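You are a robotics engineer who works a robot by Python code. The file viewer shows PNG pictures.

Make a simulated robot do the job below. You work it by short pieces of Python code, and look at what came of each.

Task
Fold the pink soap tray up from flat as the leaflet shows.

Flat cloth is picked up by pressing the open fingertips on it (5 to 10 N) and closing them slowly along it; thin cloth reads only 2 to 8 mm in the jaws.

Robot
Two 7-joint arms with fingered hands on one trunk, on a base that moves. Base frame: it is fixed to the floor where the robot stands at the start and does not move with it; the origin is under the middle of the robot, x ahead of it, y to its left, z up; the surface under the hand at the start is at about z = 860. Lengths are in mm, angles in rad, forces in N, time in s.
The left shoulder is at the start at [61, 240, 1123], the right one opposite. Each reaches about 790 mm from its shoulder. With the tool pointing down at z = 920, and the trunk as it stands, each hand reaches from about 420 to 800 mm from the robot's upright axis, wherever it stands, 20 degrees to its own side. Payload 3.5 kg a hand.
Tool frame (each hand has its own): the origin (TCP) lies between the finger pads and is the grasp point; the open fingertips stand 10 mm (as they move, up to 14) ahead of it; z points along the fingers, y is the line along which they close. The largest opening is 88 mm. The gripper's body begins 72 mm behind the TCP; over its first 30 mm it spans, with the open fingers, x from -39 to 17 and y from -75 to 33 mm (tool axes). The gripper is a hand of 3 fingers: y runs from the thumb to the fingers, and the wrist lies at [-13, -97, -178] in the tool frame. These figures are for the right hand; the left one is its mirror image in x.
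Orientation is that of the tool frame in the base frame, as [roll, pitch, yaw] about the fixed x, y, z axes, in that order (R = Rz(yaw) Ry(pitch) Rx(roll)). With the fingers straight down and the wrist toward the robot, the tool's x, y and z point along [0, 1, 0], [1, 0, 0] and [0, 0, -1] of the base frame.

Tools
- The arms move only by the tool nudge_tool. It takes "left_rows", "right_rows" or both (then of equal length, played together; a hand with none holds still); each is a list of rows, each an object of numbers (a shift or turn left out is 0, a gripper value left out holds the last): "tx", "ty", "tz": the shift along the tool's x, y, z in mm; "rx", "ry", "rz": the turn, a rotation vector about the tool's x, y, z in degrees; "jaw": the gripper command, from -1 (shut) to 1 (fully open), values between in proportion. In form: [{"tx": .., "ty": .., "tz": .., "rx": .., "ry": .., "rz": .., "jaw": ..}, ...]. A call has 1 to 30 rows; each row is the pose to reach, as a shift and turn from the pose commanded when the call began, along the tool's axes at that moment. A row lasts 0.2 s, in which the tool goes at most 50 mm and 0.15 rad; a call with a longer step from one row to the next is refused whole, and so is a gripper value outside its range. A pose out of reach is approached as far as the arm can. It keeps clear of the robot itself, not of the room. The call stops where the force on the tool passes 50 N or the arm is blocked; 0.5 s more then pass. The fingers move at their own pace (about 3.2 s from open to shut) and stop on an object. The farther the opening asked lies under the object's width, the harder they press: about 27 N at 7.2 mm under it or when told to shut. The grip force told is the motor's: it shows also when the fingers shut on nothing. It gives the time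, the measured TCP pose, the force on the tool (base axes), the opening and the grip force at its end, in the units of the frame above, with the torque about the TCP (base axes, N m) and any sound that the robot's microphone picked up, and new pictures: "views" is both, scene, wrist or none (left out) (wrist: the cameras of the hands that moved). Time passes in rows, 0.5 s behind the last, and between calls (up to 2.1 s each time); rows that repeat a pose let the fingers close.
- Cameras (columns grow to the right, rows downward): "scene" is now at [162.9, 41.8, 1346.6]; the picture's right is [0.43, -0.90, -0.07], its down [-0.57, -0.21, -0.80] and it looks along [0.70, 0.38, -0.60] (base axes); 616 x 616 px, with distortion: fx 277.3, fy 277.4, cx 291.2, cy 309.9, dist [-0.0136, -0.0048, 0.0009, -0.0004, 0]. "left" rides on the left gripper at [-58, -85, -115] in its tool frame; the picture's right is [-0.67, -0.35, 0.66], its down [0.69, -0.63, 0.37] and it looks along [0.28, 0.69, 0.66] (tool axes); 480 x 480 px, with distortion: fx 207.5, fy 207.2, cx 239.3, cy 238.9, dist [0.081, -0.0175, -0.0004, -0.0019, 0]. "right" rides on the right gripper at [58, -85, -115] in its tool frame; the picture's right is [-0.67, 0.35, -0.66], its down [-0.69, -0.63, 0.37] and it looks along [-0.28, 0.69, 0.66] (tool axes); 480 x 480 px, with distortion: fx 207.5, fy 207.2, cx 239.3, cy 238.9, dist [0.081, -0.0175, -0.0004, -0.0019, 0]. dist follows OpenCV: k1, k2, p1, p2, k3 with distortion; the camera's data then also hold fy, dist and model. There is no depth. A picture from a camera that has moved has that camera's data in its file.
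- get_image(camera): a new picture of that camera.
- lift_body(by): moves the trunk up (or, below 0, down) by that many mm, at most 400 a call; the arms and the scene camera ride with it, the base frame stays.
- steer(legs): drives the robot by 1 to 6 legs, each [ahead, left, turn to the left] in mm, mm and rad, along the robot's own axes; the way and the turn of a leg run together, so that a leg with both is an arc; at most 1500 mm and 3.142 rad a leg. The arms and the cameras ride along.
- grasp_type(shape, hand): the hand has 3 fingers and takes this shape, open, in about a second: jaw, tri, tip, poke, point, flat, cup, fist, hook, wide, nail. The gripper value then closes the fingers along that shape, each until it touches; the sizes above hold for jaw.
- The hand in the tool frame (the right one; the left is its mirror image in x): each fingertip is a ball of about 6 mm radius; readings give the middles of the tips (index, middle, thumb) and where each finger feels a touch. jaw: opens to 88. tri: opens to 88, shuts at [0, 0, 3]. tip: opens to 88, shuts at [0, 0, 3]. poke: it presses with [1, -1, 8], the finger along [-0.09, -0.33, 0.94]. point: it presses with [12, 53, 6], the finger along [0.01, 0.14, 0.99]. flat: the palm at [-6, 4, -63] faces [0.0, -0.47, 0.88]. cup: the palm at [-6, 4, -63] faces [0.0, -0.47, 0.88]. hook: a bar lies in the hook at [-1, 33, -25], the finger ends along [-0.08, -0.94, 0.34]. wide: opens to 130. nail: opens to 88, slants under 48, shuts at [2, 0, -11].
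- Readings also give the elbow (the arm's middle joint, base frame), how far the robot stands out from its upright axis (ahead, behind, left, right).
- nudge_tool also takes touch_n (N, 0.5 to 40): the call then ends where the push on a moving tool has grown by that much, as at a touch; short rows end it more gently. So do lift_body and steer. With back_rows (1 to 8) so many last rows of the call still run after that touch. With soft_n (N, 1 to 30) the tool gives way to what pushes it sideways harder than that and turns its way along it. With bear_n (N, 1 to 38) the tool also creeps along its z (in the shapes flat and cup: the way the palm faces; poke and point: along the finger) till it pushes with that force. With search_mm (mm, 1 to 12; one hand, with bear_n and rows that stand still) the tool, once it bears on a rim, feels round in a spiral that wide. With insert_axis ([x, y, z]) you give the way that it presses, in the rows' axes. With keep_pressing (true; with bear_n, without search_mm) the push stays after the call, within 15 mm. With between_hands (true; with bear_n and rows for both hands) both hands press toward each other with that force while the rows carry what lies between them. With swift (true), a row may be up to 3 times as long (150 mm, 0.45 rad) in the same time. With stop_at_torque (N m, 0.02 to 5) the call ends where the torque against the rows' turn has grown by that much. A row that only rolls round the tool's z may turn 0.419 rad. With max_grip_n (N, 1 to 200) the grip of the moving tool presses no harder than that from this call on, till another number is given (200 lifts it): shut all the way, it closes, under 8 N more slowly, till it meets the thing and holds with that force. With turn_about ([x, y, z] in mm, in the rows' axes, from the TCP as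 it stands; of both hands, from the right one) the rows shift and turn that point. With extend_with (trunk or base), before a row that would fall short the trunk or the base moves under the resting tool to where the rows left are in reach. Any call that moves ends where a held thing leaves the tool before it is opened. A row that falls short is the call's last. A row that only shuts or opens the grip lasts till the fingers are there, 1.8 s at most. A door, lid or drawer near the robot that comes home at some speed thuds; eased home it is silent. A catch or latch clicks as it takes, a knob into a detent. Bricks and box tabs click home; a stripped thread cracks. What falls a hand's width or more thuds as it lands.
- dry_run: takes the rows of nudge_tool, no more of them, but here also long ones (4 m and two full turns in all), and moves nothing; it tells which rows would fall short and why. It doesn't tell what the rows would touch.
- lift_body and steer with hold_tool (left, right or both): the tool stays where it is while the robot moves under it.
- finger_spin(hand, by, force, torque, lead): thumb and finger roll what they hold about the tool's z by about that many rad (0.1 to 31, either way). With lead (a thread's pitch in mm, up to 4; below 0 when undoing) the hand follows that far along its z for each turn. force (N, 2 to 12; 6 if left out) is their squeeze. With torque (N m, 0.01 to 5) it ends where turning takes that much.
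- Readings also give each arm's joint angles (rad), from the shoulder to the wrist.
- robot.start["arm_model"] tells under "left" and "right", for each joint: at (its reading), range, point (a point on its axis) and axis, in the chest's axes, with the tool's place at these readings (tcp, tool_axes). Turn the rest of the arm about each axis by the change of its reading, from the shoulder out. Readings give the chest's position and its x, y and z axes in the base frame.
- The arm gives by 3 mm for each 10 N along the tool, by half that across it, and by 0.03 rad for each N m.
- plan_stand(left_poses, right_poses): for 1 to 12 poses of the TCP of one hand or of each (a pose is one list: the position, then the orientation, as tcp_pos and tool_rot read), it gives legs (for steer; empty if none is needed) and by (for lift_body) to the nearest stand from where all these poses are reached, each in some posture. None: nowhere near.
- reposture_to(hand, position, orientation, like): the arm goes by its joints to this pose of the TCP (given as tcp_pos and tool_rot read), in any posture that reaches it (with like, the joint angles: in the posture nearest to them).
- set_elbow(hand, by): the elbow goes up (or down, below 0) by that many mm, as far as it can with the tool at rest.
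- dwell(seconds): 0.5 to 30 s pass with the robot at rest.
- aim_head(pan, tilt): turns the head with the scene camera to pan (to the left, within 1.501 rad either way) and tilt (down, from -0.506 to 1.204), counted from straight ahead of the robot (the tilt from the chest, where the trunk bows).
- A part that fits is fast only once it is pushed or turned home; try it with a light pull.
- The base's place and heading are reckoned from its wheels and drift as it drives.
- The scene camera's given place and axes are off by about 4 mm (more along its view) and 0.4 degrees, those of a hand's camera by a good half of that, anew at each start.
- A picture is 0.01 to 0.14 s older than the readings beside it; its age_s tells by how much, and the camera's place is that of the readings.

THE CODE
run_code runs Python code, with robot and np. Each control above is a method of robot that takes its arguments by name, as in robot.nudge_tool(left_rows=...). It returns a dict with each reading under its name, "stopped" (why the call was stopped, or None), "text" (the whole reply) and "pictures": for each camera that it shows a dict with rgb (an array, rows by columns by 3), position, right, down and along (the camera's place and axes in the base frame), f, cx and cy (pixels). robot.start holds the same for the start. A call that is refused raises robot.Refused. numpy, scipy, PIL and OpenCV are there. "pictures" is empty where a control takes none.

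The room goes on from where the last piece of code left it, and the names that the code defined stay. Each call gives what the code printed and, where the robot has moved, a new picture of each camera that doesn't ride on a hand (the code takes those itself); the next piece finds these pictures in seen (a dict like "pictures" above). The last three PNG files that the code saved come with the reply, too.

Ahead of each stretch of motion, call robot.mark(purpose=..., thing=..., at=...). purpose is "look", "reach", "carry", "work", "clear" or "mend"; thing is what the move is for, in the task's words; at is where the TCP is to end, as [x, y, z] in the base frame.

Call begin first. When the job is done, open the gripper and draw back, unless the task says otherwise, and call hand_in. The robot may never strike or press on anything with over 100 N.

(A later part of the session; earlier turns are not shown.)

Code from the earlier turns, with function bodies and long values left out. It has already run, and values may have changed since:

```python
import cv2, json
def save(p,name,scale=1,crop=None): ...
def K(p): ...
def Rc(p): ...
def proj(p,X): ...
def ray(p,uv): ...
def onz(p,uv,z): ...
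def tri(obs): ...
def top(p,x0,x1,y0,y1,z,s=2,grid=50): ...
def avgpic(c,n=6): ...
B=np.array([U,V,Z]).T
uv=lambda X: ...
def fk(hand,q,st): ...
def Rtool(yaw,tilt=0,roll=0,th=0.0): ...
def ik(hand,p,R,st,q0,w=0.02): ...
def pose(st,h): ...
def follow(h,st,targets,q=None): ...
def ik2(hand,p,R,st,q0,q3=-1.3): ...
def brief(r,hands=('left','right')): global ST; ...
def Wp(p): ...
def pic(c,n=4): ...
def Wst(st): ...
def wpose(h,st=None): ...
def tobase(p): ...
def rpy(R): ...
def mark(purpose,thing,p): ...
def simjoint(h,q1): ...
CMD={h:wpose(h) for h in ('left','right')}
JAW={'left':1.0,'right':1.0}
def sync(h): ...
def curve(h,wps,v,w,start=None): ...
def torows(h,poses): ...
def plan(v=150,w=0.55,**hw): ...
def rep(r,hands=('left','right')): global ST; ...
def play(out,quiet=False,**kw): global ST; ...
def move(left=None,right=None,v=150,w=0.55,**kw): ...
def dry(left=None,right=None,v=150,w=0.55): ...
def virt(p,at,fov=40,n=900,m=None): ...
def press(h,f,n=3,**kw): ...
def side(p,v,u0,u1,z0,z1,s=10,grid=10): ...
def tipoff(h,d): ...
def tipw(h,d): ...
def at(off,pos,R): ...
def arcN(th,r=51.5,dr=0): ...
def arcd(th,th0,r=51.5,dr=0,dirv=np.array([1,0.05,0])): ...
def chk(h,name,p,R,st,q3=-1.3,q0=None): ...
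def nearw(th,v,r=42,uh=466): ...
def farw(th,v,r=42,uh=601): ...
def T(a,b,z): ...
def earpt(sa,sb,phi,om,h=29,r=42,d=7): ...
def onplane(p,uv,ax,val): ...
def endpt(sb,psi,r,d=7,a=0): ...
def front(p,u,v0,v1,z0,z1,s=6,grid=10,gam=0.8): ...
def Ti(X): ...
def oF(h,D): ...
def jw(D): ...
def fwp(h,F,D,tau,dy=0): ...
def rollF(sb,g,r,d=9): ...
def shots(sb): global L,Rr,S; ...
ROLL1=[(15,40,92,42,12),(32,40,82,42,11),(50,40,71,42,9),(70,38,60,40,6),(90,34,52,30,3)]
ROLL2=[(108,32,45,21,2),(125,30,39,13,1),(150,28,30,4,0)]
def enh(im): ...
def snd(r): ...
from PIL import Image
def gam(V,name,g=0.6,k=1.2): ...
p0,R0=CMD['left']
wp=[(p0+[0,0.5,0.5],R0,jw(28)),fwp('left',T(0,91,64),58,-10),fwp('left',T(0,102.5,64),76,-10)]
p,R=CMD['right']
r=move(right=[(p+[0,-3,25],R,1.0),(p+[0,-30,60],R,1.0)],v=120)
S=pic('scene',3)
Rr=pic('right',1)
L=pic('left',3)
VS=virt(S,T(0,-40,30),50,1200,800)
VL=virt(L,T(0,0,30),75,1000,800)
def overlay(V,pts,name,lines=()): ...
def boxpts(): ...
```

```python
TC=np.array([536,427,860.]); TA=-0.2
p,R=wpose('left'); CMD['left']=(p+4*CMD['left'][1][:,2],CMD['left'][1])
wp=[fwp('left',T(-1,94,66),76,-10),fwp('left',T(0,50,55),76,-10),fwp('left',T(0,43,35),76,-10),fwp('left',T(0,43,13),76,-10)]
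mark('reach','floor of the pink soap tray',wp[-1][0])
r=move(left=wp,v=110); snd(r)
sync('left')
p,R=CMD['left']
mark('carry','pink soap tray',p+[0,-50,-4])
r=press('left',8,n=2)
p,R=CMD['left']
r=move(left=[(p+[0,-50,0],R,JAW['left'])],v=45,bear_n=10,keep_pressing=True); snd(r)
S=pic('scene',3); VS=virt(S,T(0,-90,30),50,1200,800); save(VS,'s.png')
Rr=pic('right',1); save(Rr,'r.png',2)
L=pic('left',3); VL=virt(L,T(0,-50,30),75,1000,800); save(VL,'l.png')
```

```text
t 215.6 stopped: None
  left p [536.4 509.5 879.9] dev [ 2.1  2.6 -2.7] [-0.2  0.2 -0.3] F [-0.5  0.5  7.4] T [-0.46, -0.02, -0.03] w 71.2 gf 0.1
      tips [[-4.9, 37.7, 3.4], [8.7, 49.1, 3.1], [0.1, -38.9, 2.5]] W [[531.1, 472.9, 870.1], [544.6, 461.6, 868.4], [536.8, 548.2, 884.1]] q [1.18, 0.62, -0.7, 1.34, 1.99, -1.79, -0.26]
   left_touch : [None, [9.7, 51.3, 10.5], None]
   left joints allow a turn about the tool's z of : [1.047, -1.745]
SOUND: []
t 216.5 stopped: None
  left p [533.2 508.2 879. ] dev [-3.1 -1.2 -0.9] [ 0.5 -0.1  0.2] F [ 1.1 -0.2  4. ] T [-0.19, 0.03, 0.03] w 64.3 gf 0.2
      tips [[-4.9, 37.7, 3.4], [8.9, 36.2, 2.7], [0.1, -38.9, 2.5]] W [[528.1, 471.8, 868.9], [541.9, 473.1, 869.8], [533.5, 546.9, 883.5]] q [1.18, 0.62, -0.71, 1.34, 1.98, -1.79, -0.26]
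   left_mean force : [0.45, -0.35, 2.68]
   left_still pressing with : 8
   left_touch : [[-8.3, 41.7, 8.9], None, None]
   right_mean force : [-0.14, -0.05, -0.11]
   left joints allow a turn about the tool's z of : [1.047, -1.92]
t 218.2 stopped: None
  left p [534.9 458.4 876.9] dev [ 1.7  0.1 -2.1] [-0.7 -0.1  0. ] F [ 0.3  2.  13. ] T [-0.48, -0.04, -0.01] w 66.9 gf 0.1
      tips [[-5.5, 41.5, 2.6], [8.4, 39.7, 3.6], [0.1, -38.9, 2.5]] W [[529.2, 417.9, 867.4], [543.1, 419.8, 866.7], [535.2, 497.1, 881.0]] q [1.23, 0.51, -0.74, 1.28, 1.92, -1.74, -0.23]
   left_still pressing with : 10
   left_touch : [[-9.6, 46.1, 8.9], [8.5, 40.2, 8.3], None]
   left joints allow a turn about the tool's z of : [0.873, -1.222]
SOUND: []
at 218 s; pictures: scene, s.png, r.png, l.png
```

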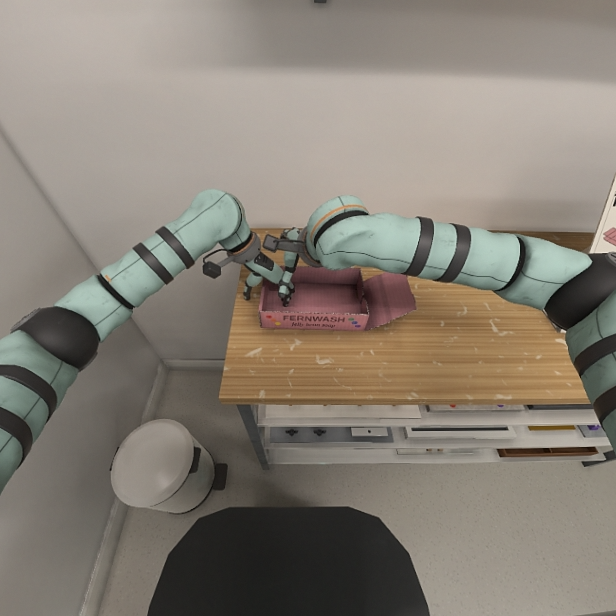

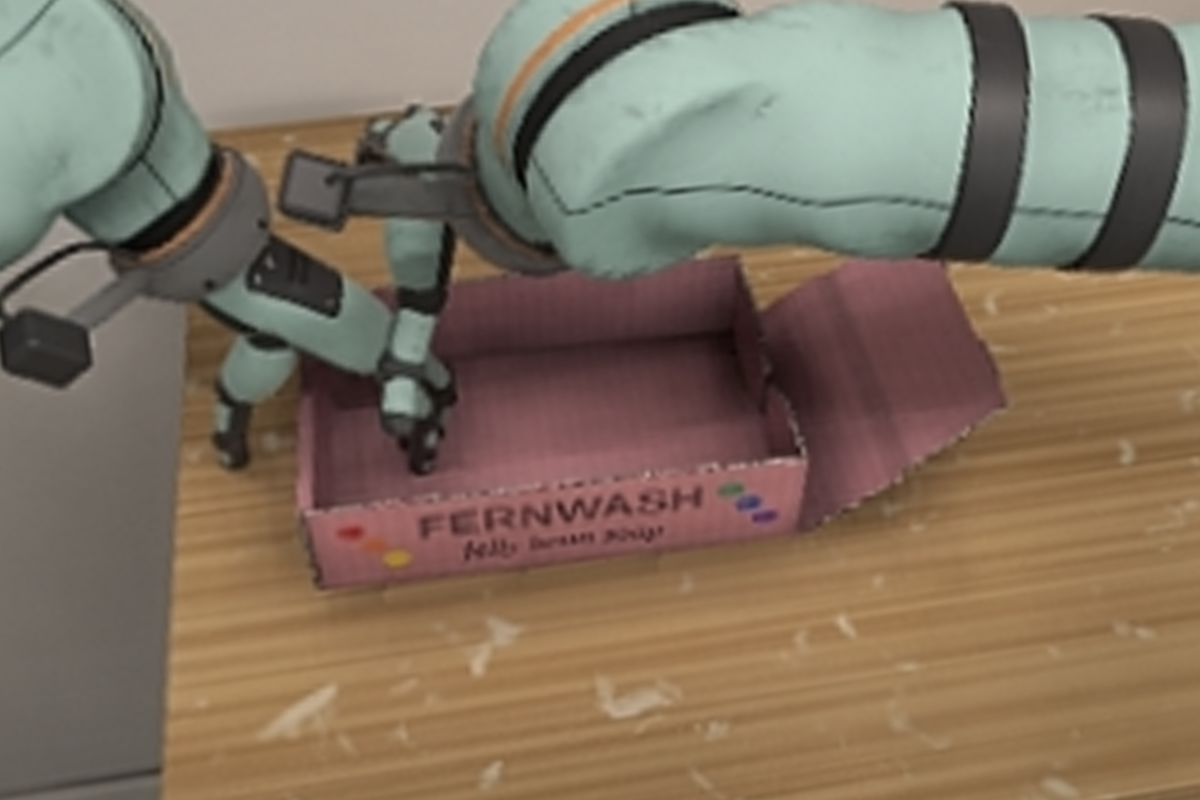

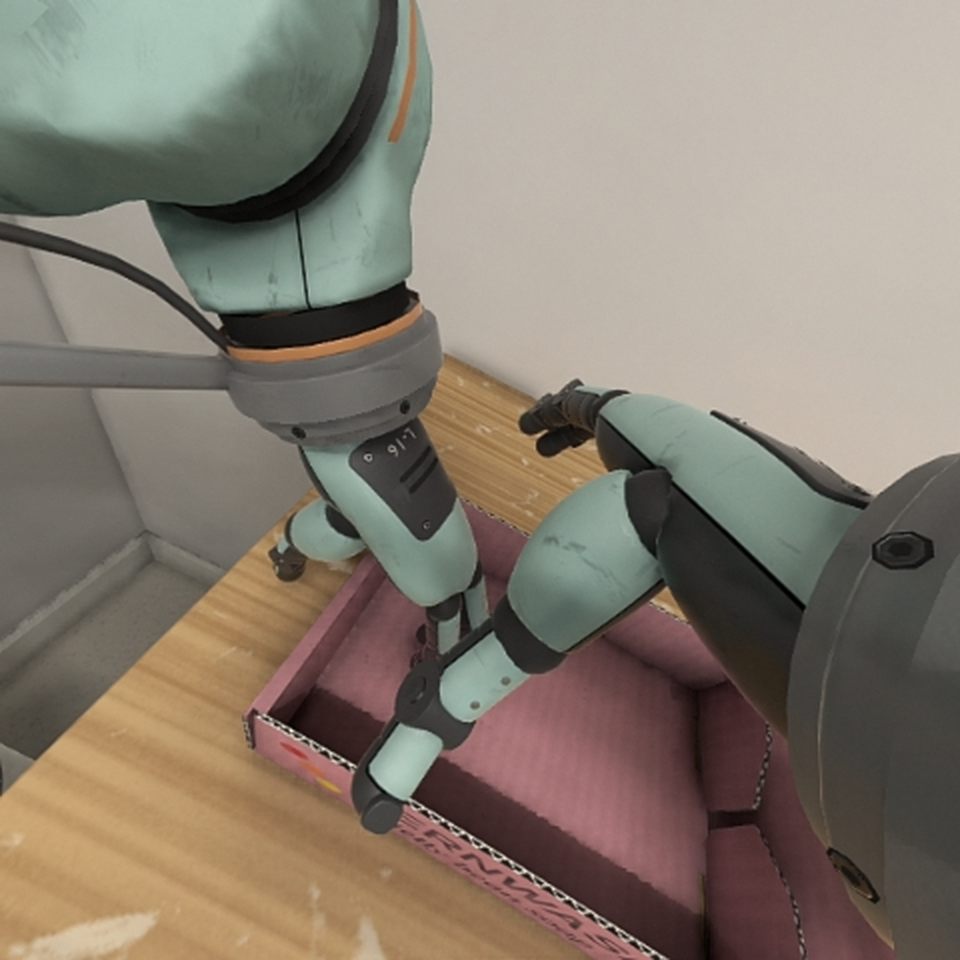

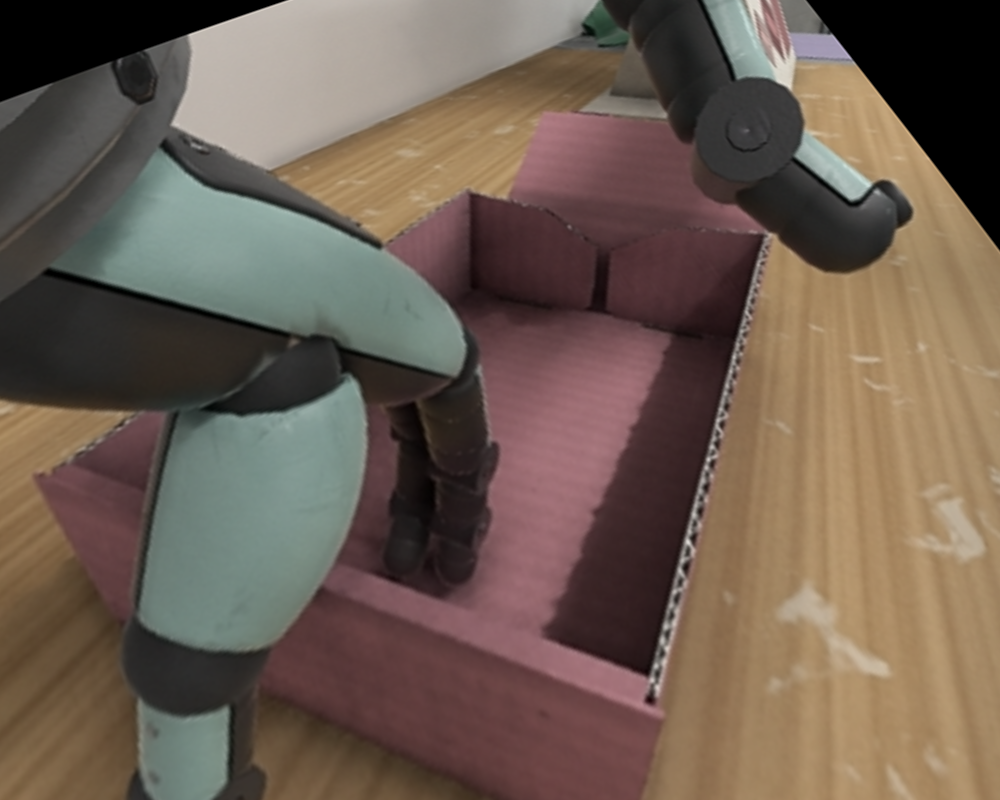

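```python
nr=tri([(VS,(805,459)),(VL,(766,235))]); fr=tri([(VS,(736,257)),(VL,(470,191))]); nl=tri([(VS,(307,512)),(VL,(653,700)),(Rr,(127.3,356.3))])
print(nr,fr,nl,sep='\n')
print('L z=912',onz(VL,[(766,235),(470,191),(653,700),(52,472)],912))
print('S z=912',onz(VS,[(805,459),(736,257),(307,512)],912))
print('S bottom',onz(VS,[(800,531),(322,588)],860))
print('R',onz(Rr,[(127.3,356.3)],912),onz(Rr,[(348,344.5)],861.5))
print('flap near tip',onplane(VS,[(1006,404),(905,468),(812,530)],0,nr[0][0]),'far tip',onplane(VL,[(543,113)],0,fr[0][0]))
```

```text
(array([471. , 260.1, 908.6]), [array([-0.,  0.]), array([-0., -0.])])
(array([598. , 259.1, 910.9]), [array([0.2, 1.5]), array([-1.1, -1.3])])
(array([474.7, 466. , 910.2]), [array([4.7, 2.6]), array([ 2.8, -4. ]), array([-1.8, -3.5])])
L z=912 [[471.1 269.4 912. ]
 [595.4 263.7 912. ]
 [475.  467.9 912. ]
 [602.4 464.8 912. ]]
S z=912 [[468.3 261.2 912. ]
 [597.9 259.4 912. ]
 [474.9 467.5 912. ]]
S bottom [[469.  257.  860. ]
 [473.8 469.8 860. ]]
R [[473.2 463.2 912. ]] [[599.4 253.4 861.5]]
flap near tip [[471.  175.3 927.7]
 [471.  213.2 893.2]
 [471.  250.5 856.6]] far tip [[598.  157.5 923.2]]
at 218 s; pictures: none, as the robot has not moved
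```

```python
TC=np.array([536.2,361,860.]); TA=-1.2
sync('right')
pre=fwp('right',T(0,-213,28),24,43,12)
wpR=[(np.array([535,335,985.]),Rtool(25,12,15),0.5),(np.array([534,205,980.]),Rtool(62,32,3),-0.2),fwp('right',T(0,-218,75),30,42,12),pre]
dry(right=wpR)
for p,R,j in wpR: print(p, 'wrist',p+R@[-13,-97,-178],'cam',p+R@[58,-85,-115])
RAISE=[fwp('right',T(0,-192,28),24,43,12)]+[fwp('right',endpt(-1,ps,r_,d),D,42,12) for ps,r_,d,D in [(45,82,26,28),(55,85,20,50),(68,88,13,75),(80,89,9,92),(92,89,7,100)]]
RL=[fwp('right',rollF(-1,g,r_),D,t,dy) for g,r_,D,t,dy in ROLL1+ROLL2]
dry(right=wpR+RAISE+RL)
save(virt(S,[560,-120,950],50,1000,800),'s.png')
```

```text
16 rows: every row is in reach
right fingertips at the last pose, as now bent (base frame): [[479.0, 294.0, 938.0], [493.0, 295.0, 937.0], [483.0, 191.0, 842.0]]
[535. 335. 985.] wrist [ 437.6  231.8 1130.3] cam [ 424.7  318.3 1091.6]
[534. 205. 980.] wrist [ 467.2   40.5 1078.7] cam [ 422.8  113.4 1035.4]
[526.7 130.7 927.2] wrist [495.7 -58.4 994.6] cam [438.2   7.5 955.8]
[527.3 138.  882. ] wrist [496.1 -52.3 946. ] cam [438.7  14.3 908.1]
43 rows: every row is in reach
right fingertips at the last pose, as now bent (base frame): [[443.0, 443.0, 911.0], [456.0, 447.0, 909.0], [475.0, 306.0, 901.0]]
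at 218 s; pictures: scene, s.png
```

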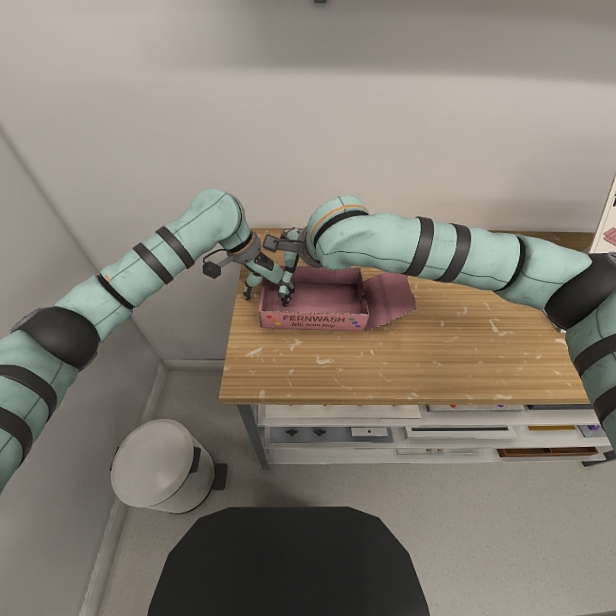

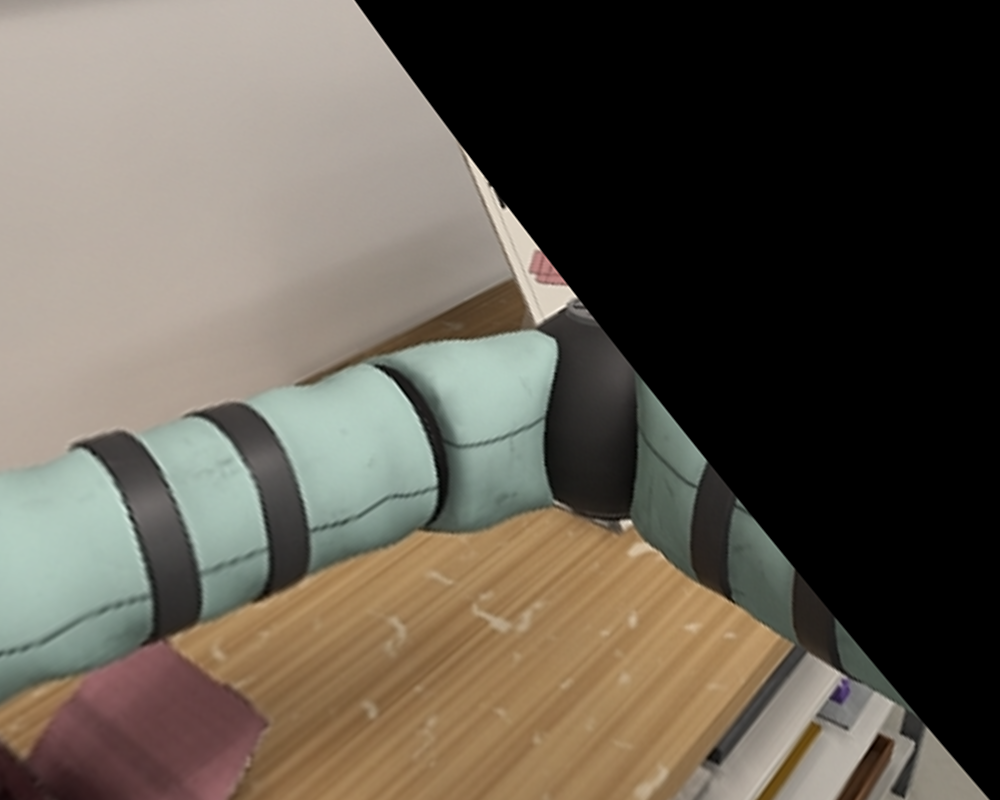

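```python
mark('reach','right end wall of the pink soap tray',pre[0])
r=robot.grasp_type(shape='jaw',hand='right'); ST=r; JAW['right']=1.0; sync('right')
wpR=wpR[:3]+[fwp('right',T(0,-216,48),24,43,12)]
r=move(right=wpR,v=170); print(np.array(r['right_elbow'])@B, r['left_force'])
S=pic('scene',3); VS=virt(S,T(0,-200,40),50,1200,800); save(VS,'s.png')
Rr=pic('right',2); VR=virt(Rr,T(0,-190,50),80,1000,800); save(VR,'r.png')
```

```text
t 223.5 stopped: None
  right p [526.7 136.9 900.4] dev [-0.5  1.9 -1.6] [ 0.3 -0.1 -0.1] F [-1.   0.5  0.6] T [-0.01, 0.02, -0.02] w 12.4 gf 0.1
      tips [[4.7, 10.9, 3.0], [-9.0, 11.9, 3.1], [0.1, -11.5, 2.3]] W [[524.5, 147.7, 905.7], [538.0, 145.3, 906.3], [525.1, 130.3, 890.8]] q [0.63, 0.86, -0.17, 1.22, 2.71, -1.57, -0.97]
   left_still pressing with : 10
   left_touch : [[-8.2, 40.9, 9.3], [8.4, 37.7, 9.9], None]
   right joints allow a turn about the tool's z of : [1.047, -0.698]
[205.5 -41.4 960.9] [-0.3, 1.8, 11.6]
at 224 s; pictures: scene, s.png, r.png
```

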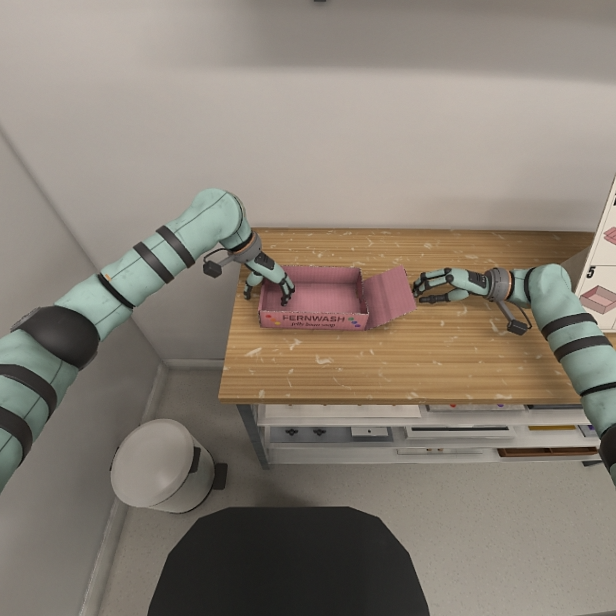

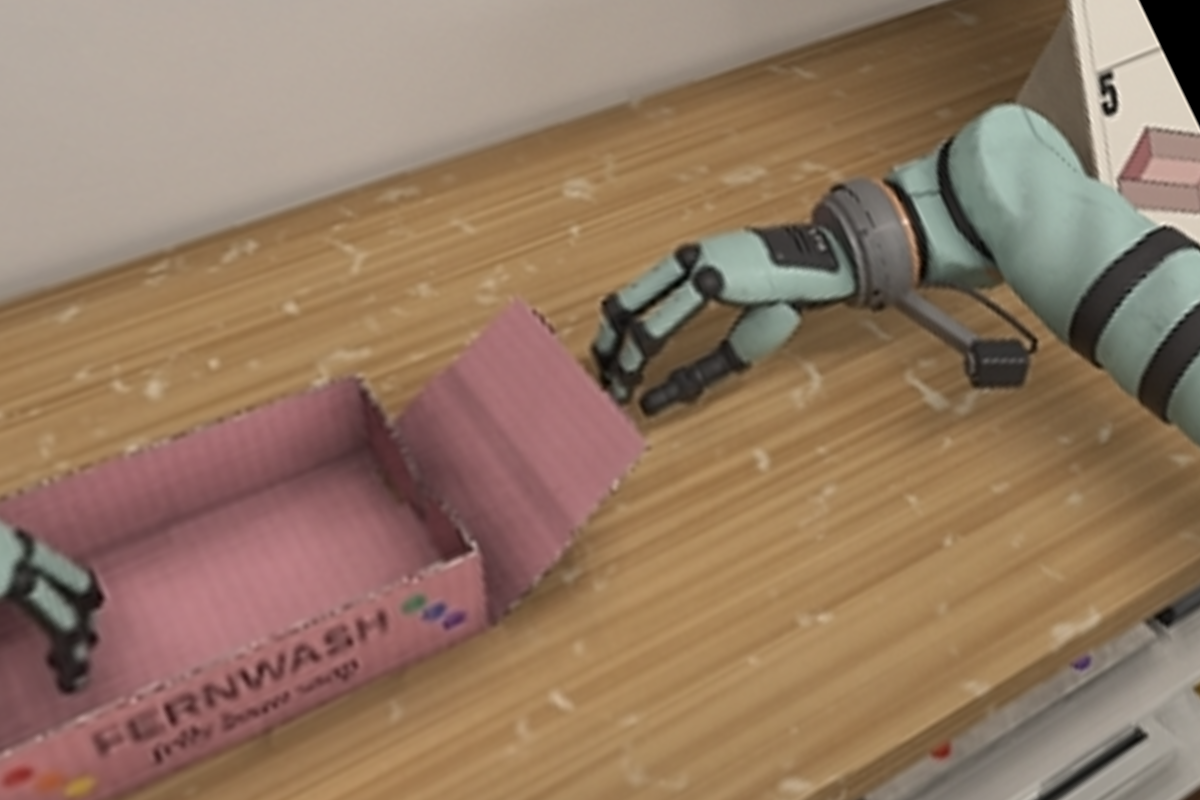

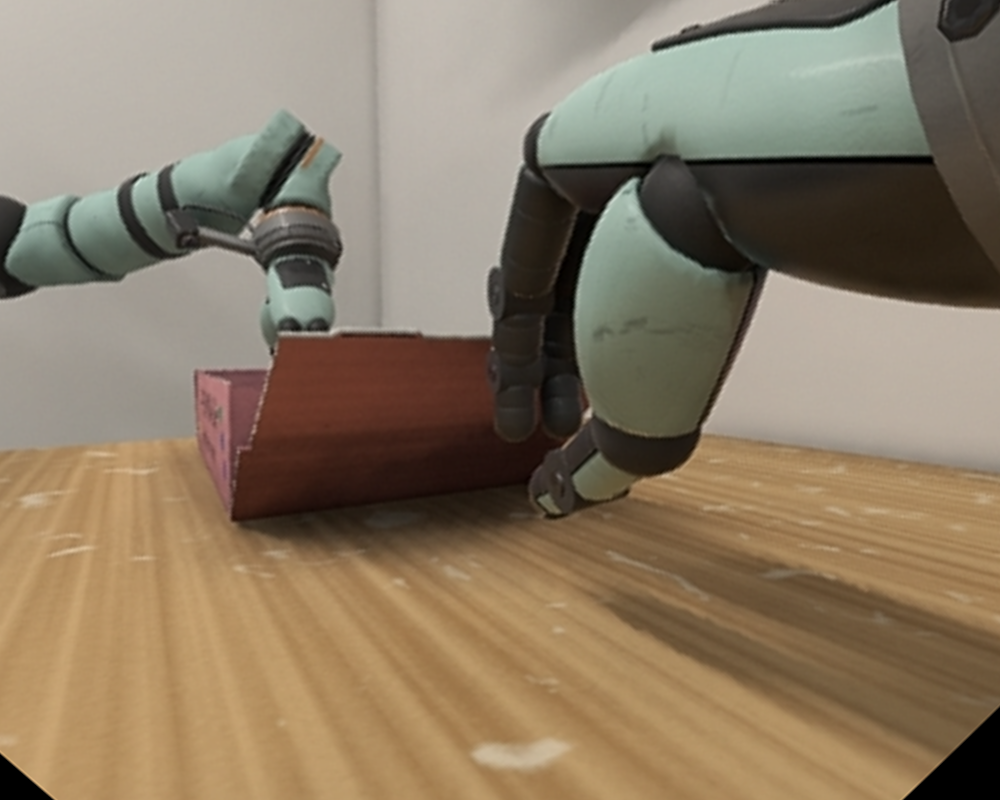

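```python
RAISE=[fwp('right',T(0,-209,29),24,43,12),fwp('right',T(0,-194,28.5),24,43,12)]+[fwp('right',endpt(-1,ps,r_,d),D,42,12) for ps,r_,d,D in [(45,84,26,28),(55,86,20,50),(68,88,13,75),(80,89,10,92),(91,89,8,100)]]
mark('work','right end wall of the pink soap tray',RAISE[-1][0])
r=move(right=RAISE,v=60); snd(r); print(r['left_force'])
shots(-1)
```

```text
t 227.6 stopped: None
  right p [523.1 212.4 917.7] dev [ 0.2  1.  -1.2] [ 0.3 -0.2 -0.2] F [ 0.8 -0.1  0. ] T [-0.01, 0.0, 0.0] w 82.1 gf 0.0
      tips [[4.8, 49.5, 2.1], [-10.0, 50.1, 3.1], [0.1, -50.6, 1.4]] W [[527.2, 250.5, 949.5], [541.9, 248.1, 949.2], [514.6, 177.0, 882.6]] q [0.62, 0.72, -0.11, 1.45, 2.43, -1.44, -0.8]
   left_still pressing with : 10
   left_touch : [[-6.9, 41.7, 9.4], [8.5, 38.2, 9.5], None]
   right_touch : [[7.8, 55.1, 4.7], None, None]
   right joints allow a turn about the tool's z of : [0.873, -1.047]
SOUND: []
[-0.8, 1.3, 10.9]
at 228 s; pictures: scene, s.png, r.png, l.png
```

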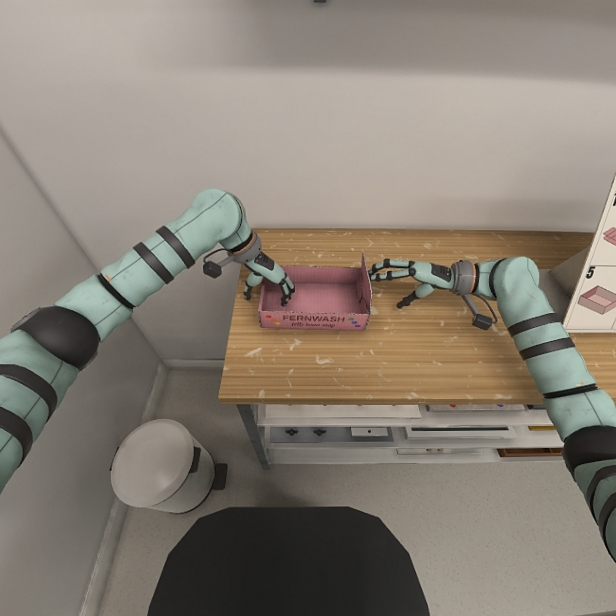

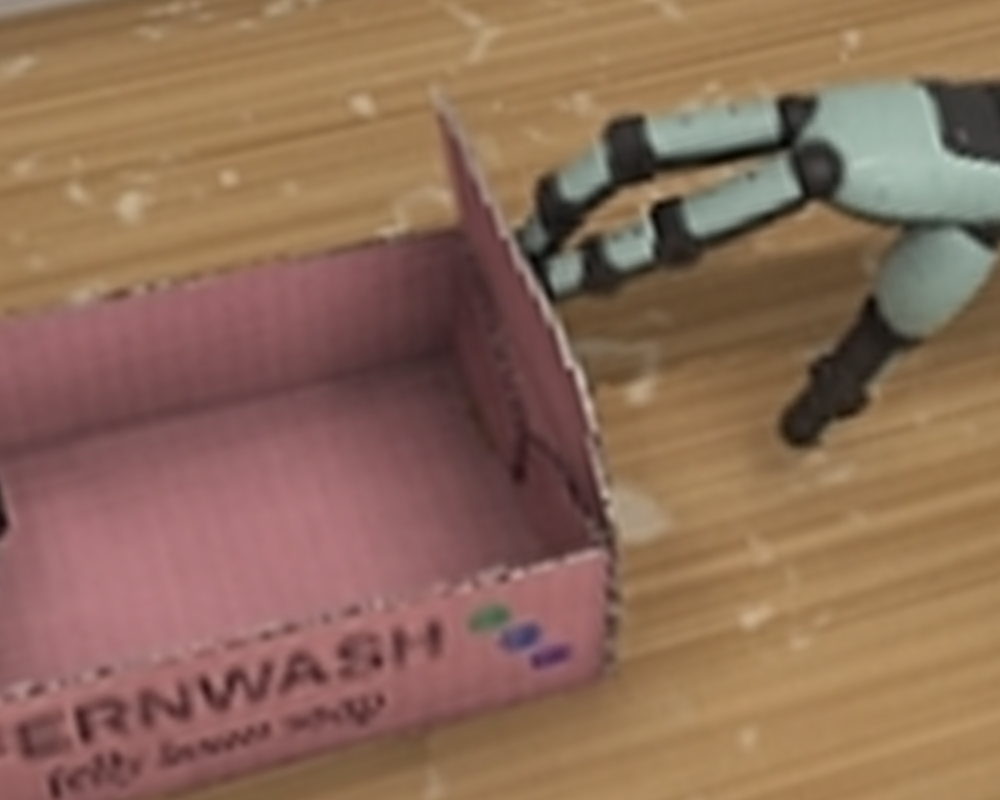

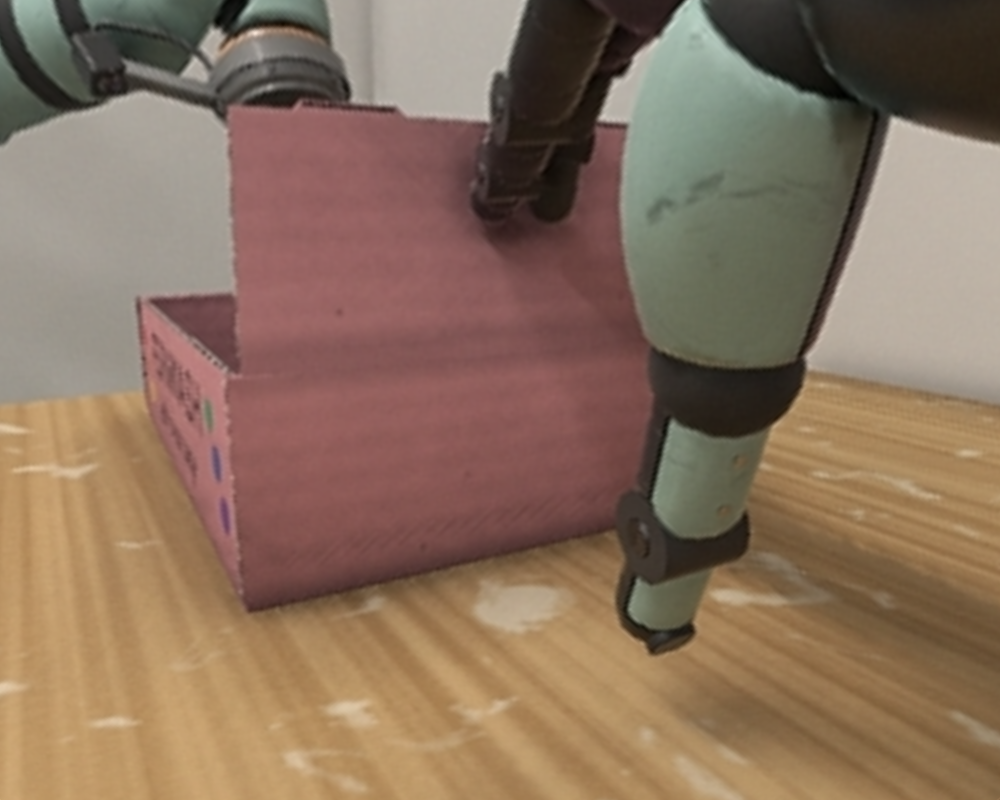

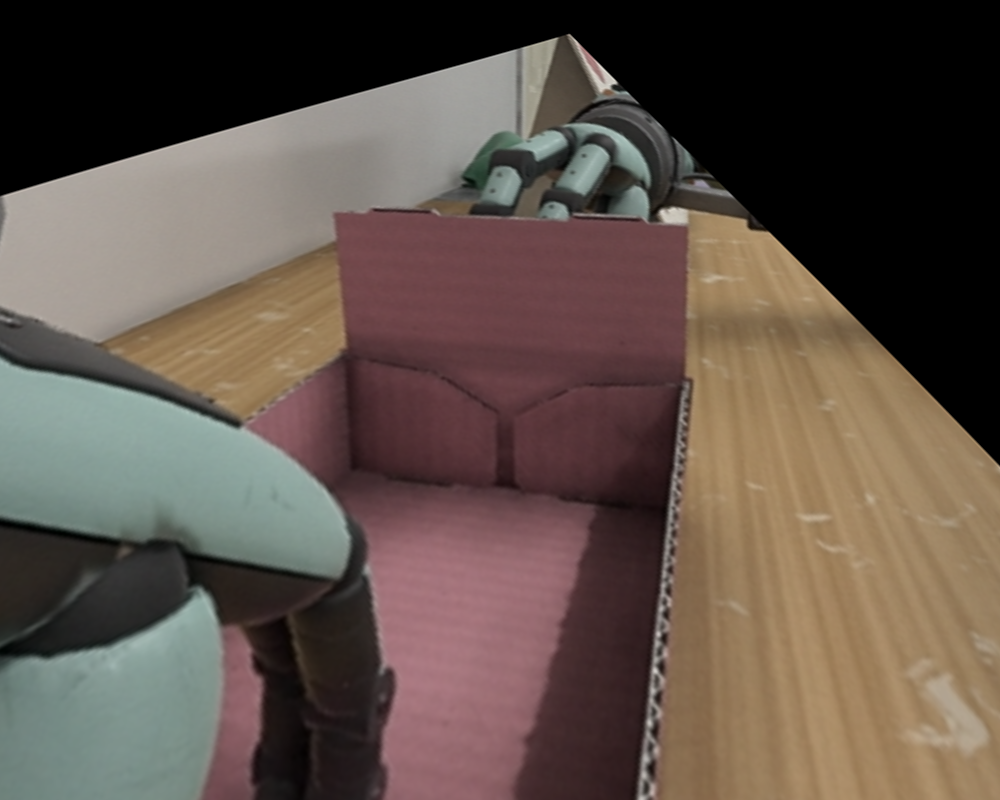

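```python
VR=virt(Rr,T(0,-95,40),65,1000,800)
X=onz(VR,[(246,609),(620,528)],860); print(X,[Ti(x) for x in X])
db=np.mean([Ti(x)[1] for x in X])+106.3; print('db',db)
if abs(db)<4:
    TC=TC+[0,db/2,0]
    wp=[fwp('right',rollF(-1,g,r_),D,t,dy) for g,r_,D,t,dy in ROLL1]
    mark('work','right inner wall of the pink soap tray',wp[-1][0])
    r=move(right=wp,v=45); snd(r); print(r['left_force'])
    shots(-1)
```

```text
[[464.9 261.8 860. ]
 [569.1 257.3 860. ]] [array([ -69.2, -100.7,    0. ]), array([  35., -103.,    0.])]
db 4.439104726901618
at 228 s; pictures: none, as the robot has not moved
```

```python
VS=virt(S,T(0,-95,45),26,1000,800); VL=virt(L,T(0,-95,40),65,1000,800)
x=tri([(VR,(227,373)),(VS,(613,547)),(VL,(692,379))]); print(x,Ti(x[0]))
TC=np.array([535.5,362,860.])
wp=[fwp('right',rollF(-1,g,r_),D,t,dy) for g,r_,D,t,dy in ROLL1]
mark('work','right inner wall of the pink soap tray',wp[-1][0])
r=move(right=wp,v=45); snd(r); print(r['left_force'])
shots(-1)
```

```text
(array([466.4, 260.6, 913.7]), [array([9.4, 4.3]), array([-3.5,  5.4]), array([ 3.8, -5.6])]) [ -67.7 -101.9   53.7]
t 230.1 stopped: None
  right p [530.2 270.6 909.1] dev [-0.1  1.3 -1.5] [ 0.3  0.  -0.2] F [ 0.7 -3.5  0.3] T [0.01, 0.01, 0.03] w 31.8 gf 4.7
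      tips [[4.7, 19.7, 2.7], [-9.2, 21.9, 3.5], [-0.6, -21.8, 2.0]] W [[526.9, 289.2, 916.7], [540.9, 290.5, 917.1], [529.4, 252.7, 896.4]] q [0.83, 0.7, -0.32, 1.39, 2.33, -1.52, -0.69]
   left_still pressing with : 10
   left_touch : [[-8.1, 41.0, 8.8], [7.6, 36.9, 10.5], None]
   right_touch : [[5.8, 17.1, 7.8], None, [-0.4, -17.5, 4.7]]
   right joints allow a turn about the tool's z of : [2.618, -1.222]
SOUND: []
[-1.1, 2.6, 10.8]
at 230 s; pictures: scene, s.png, r.png, l.png
```

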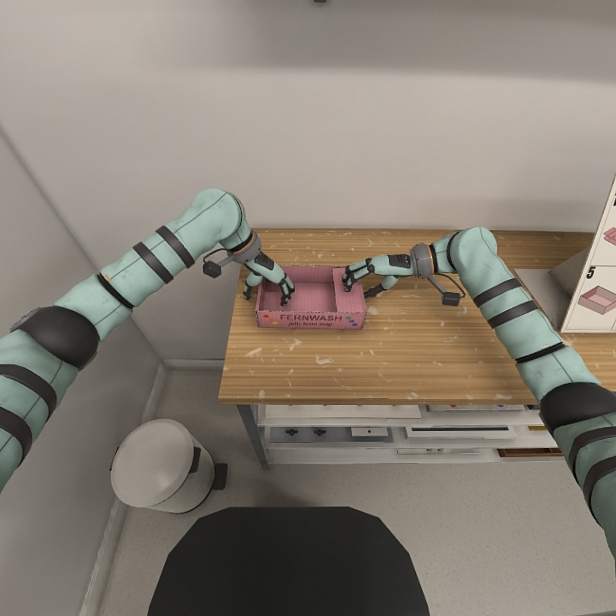

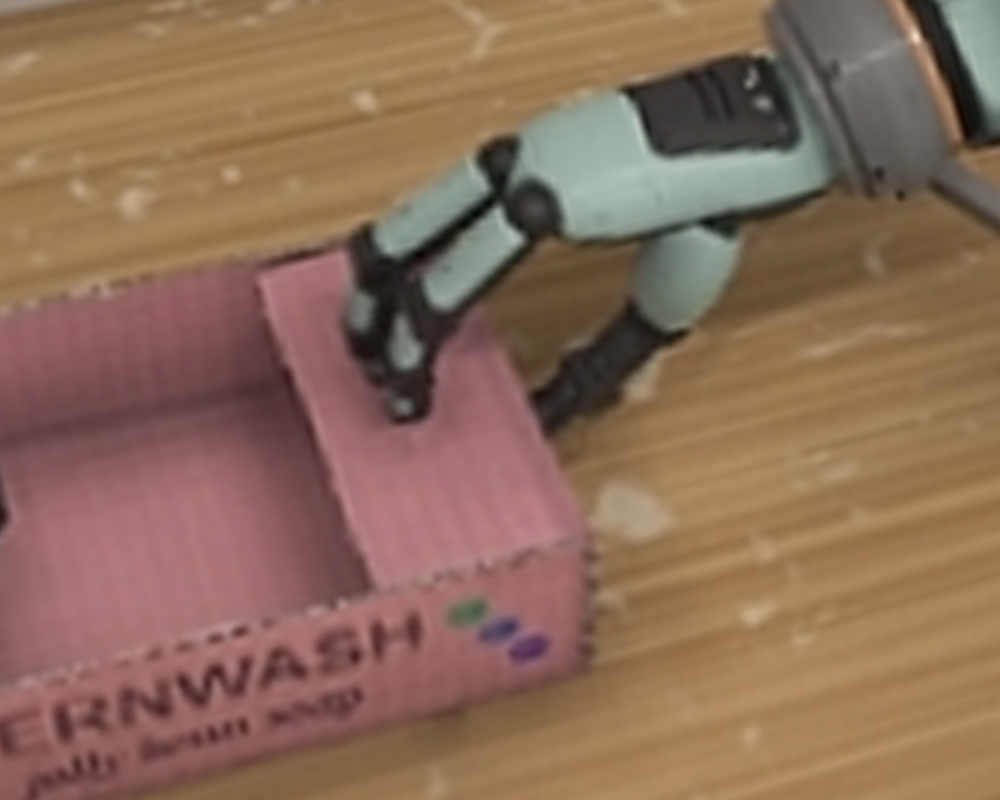

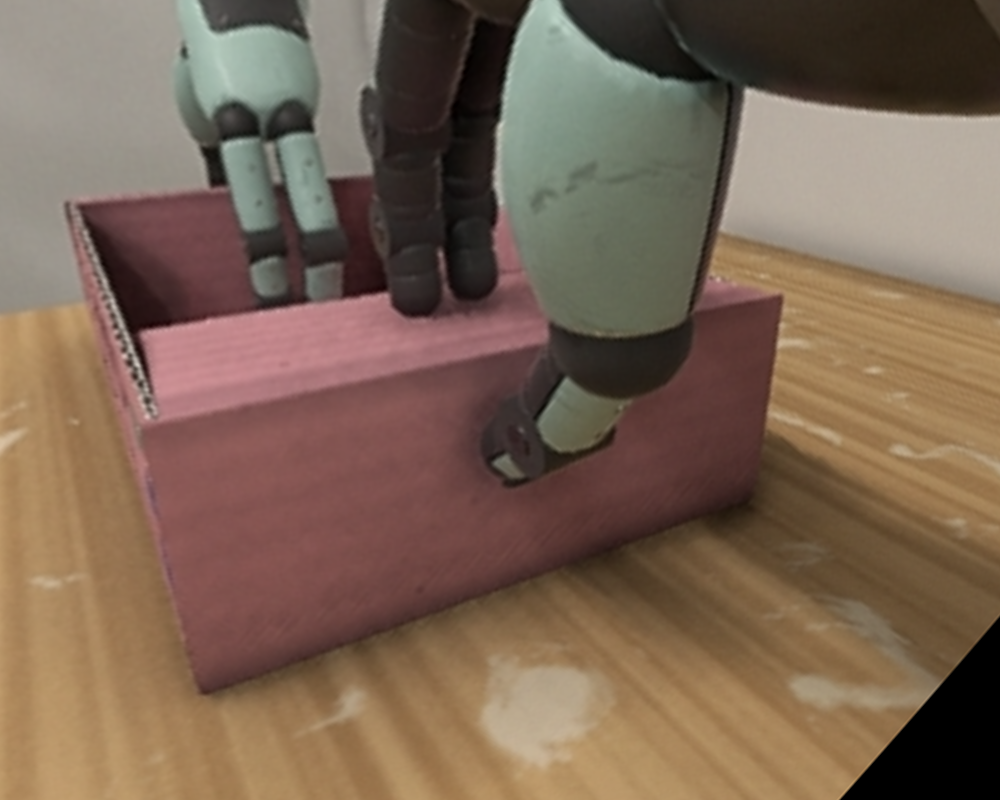

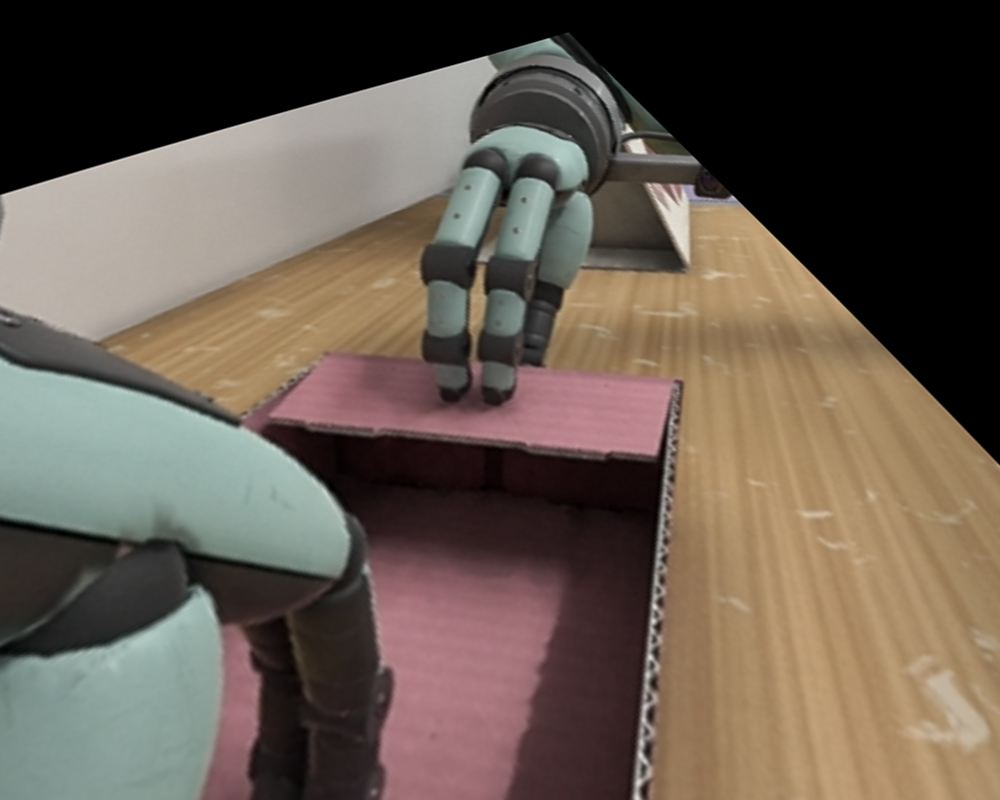

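```python
TC=np.array([535.0,364.8,860.])
def twp(vth,zth,D,tau,jaw,u=529.8):
    R=Rtool(TA+90,tau); return (at([0,-D/2,2],[u,vth,860+zth],R),R,jaw)
j=JAW['right']; D=43.6
# commanded thumb place (measured is about +1.2 in v, -1.4 in z)
wp=[twp(250.3,35,D,20,j),twp(250.3,32,D,11,j),twp(250.3,29,D,3,j)]
mark('work','right inner wall of the pink soap tray',wp[-1][0])
r=move(right=wp,v=40,w=0.4,max_grip_n=18); snd(r); print(r['left_force'])
shots(-1)
```

```text
t 232.0 stopped: None
  right p [530.  274.6 892. ] dev [-0.3  2.6 -0.1] [ 0.  -0.3 -0.3] F [-1.1 -0.8  2.6] T [0.0, 0.02, 0.0] w 31.0 gf 0.2
      tips [[4.8, 21.1, 2.4], [-9.2, 21.9, 3.5], [-0.3, -22.1, 2.8]] W [[525.7, 295.9, 890.7], [539.8, 296.4, 889.7], [529.7, 252.7, 888.0]] q [1.04, 0.75, -0.59, 1.43, 2.1, -1.64, -0.4]
   left_still pressing with : 10
   left_touch : [None, [7.0, 40.1, 10.7], None]
   right_touch : [[4.7, 15.6, 6.6], None, [0.1, -16.1, 3.0]]
   right joints allow a turn about the tool's z of : [2.443, -1.222]
SOUND: []
[1.4, 0.8, 10.3]
at 232 s; pictures: scene, s.png, r.png, l.png
```

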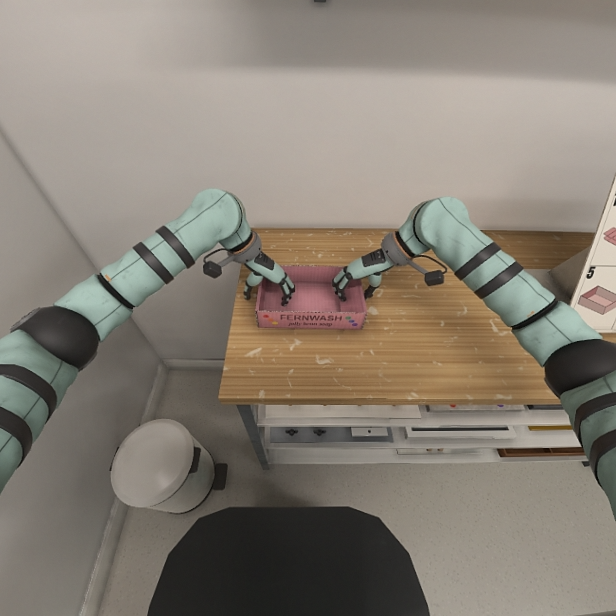

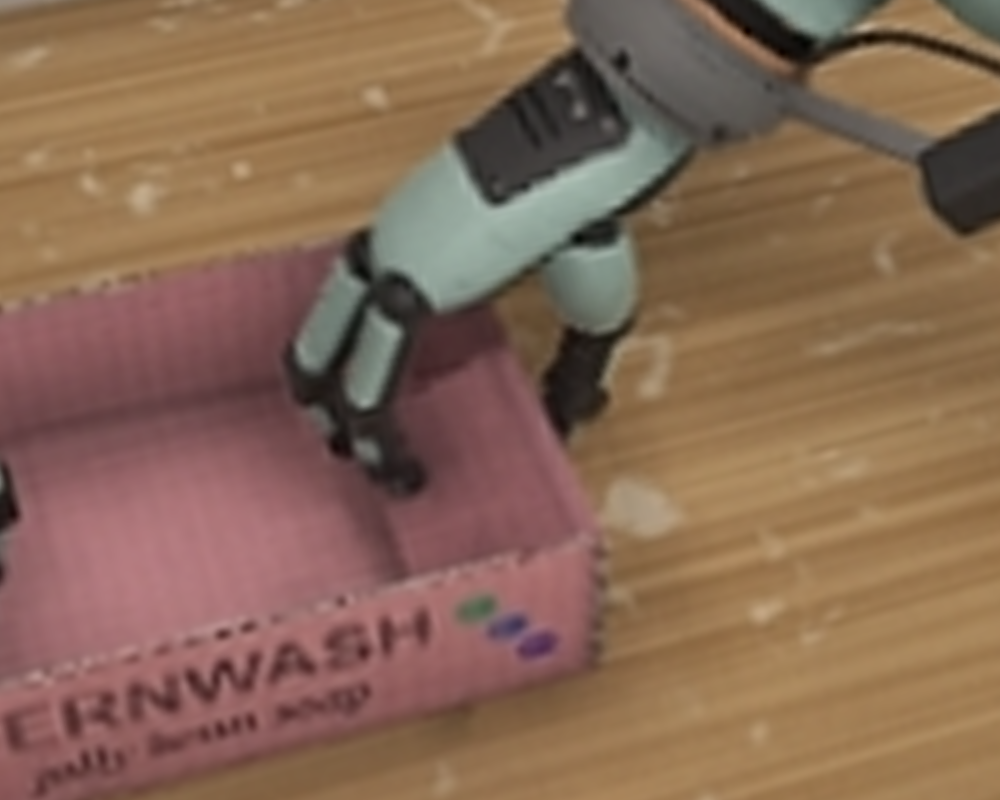

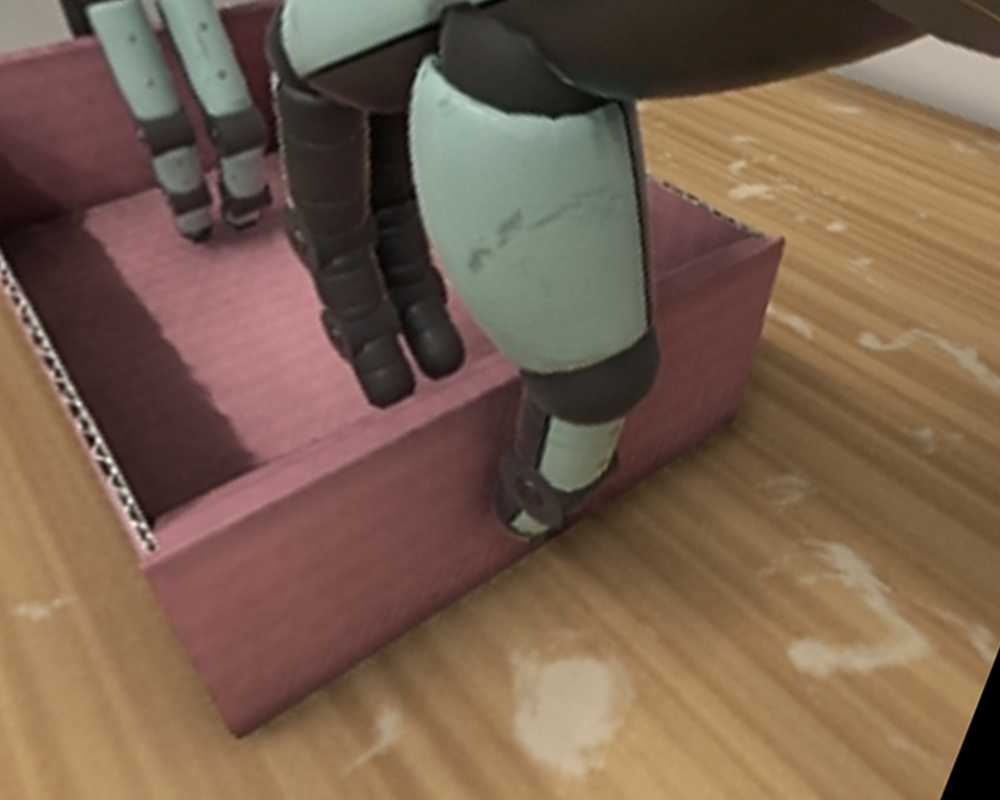

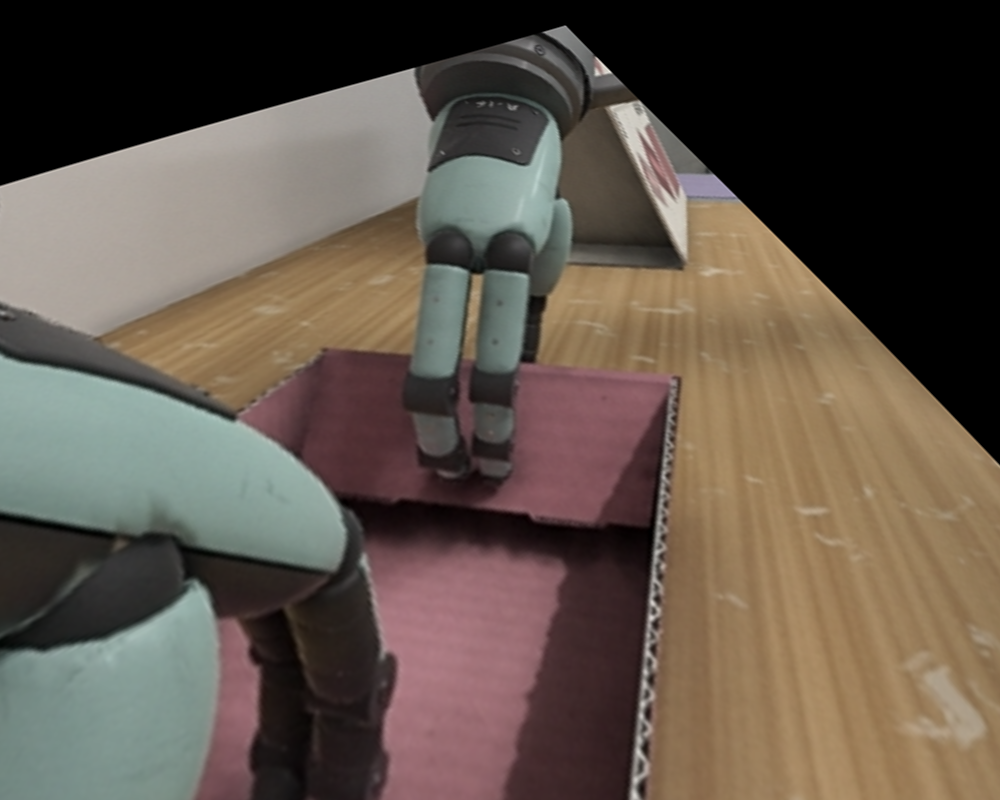

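```python
JAW['right']=-1.0
wp=[twp(250.2,29,28,7,-1)+(14,),twp(250.2,29.5,14,12,-1)+(14,),twp(250.2,29.5,13,16,-1)+(3,)]
mark('work','right inner wall of the pink soap tray',wp[-1][0])
r=move(right=wp,v=14,w=0.15,max_grip_n=20); snd(r); print(r['left_force'])
shots(-1)
L=pic('left',6); gam(virt(L,T(-10,-101,15),36,1100,800),'l.png')
```

```text
t 233.0 stopped: stopped in row 4 (right hand): the held thing left the tool; the commanded pose is now the measured one
  right p [531.8 266.7 892.7] dev [ 1.9 10.8 -0.5] [-8.9  0.3 -0.2] F [-0.5 -0.3  1.9] T [0.04, -0.02, 0.03] w 39.4 gf 0.0
      tips [[5.1, 27.5, 2.9], [-9.1, 27.0, 2.9], [0.0, -26.0, 3.2]] W [[527.4, 294.5, 893.2], [541.6, 293.6, 893.1], [531.1, 241.3, 886.3]] q [1.0, 0.76, -0.55, 1.41, 2.15, -1.63, -0.46]
   left_still pressing with : 10
   left_touch : [None, [7.1, 38.8, 9.8], None]
   right_touch : [[4.7, 22.7, 7.0], [-8.6, 22.8, 6.5], None]
   right joints allow a turn about the tool's z of : [2.443, -1.222]
   stopped in row 4 (right hand) : the held thing left the tool; the commanded pose is now the measured one
SOUND: []
[2.6, -0.7, 10.6]
at 233 s; pictures: scene, s.png, r.png, l.png
```

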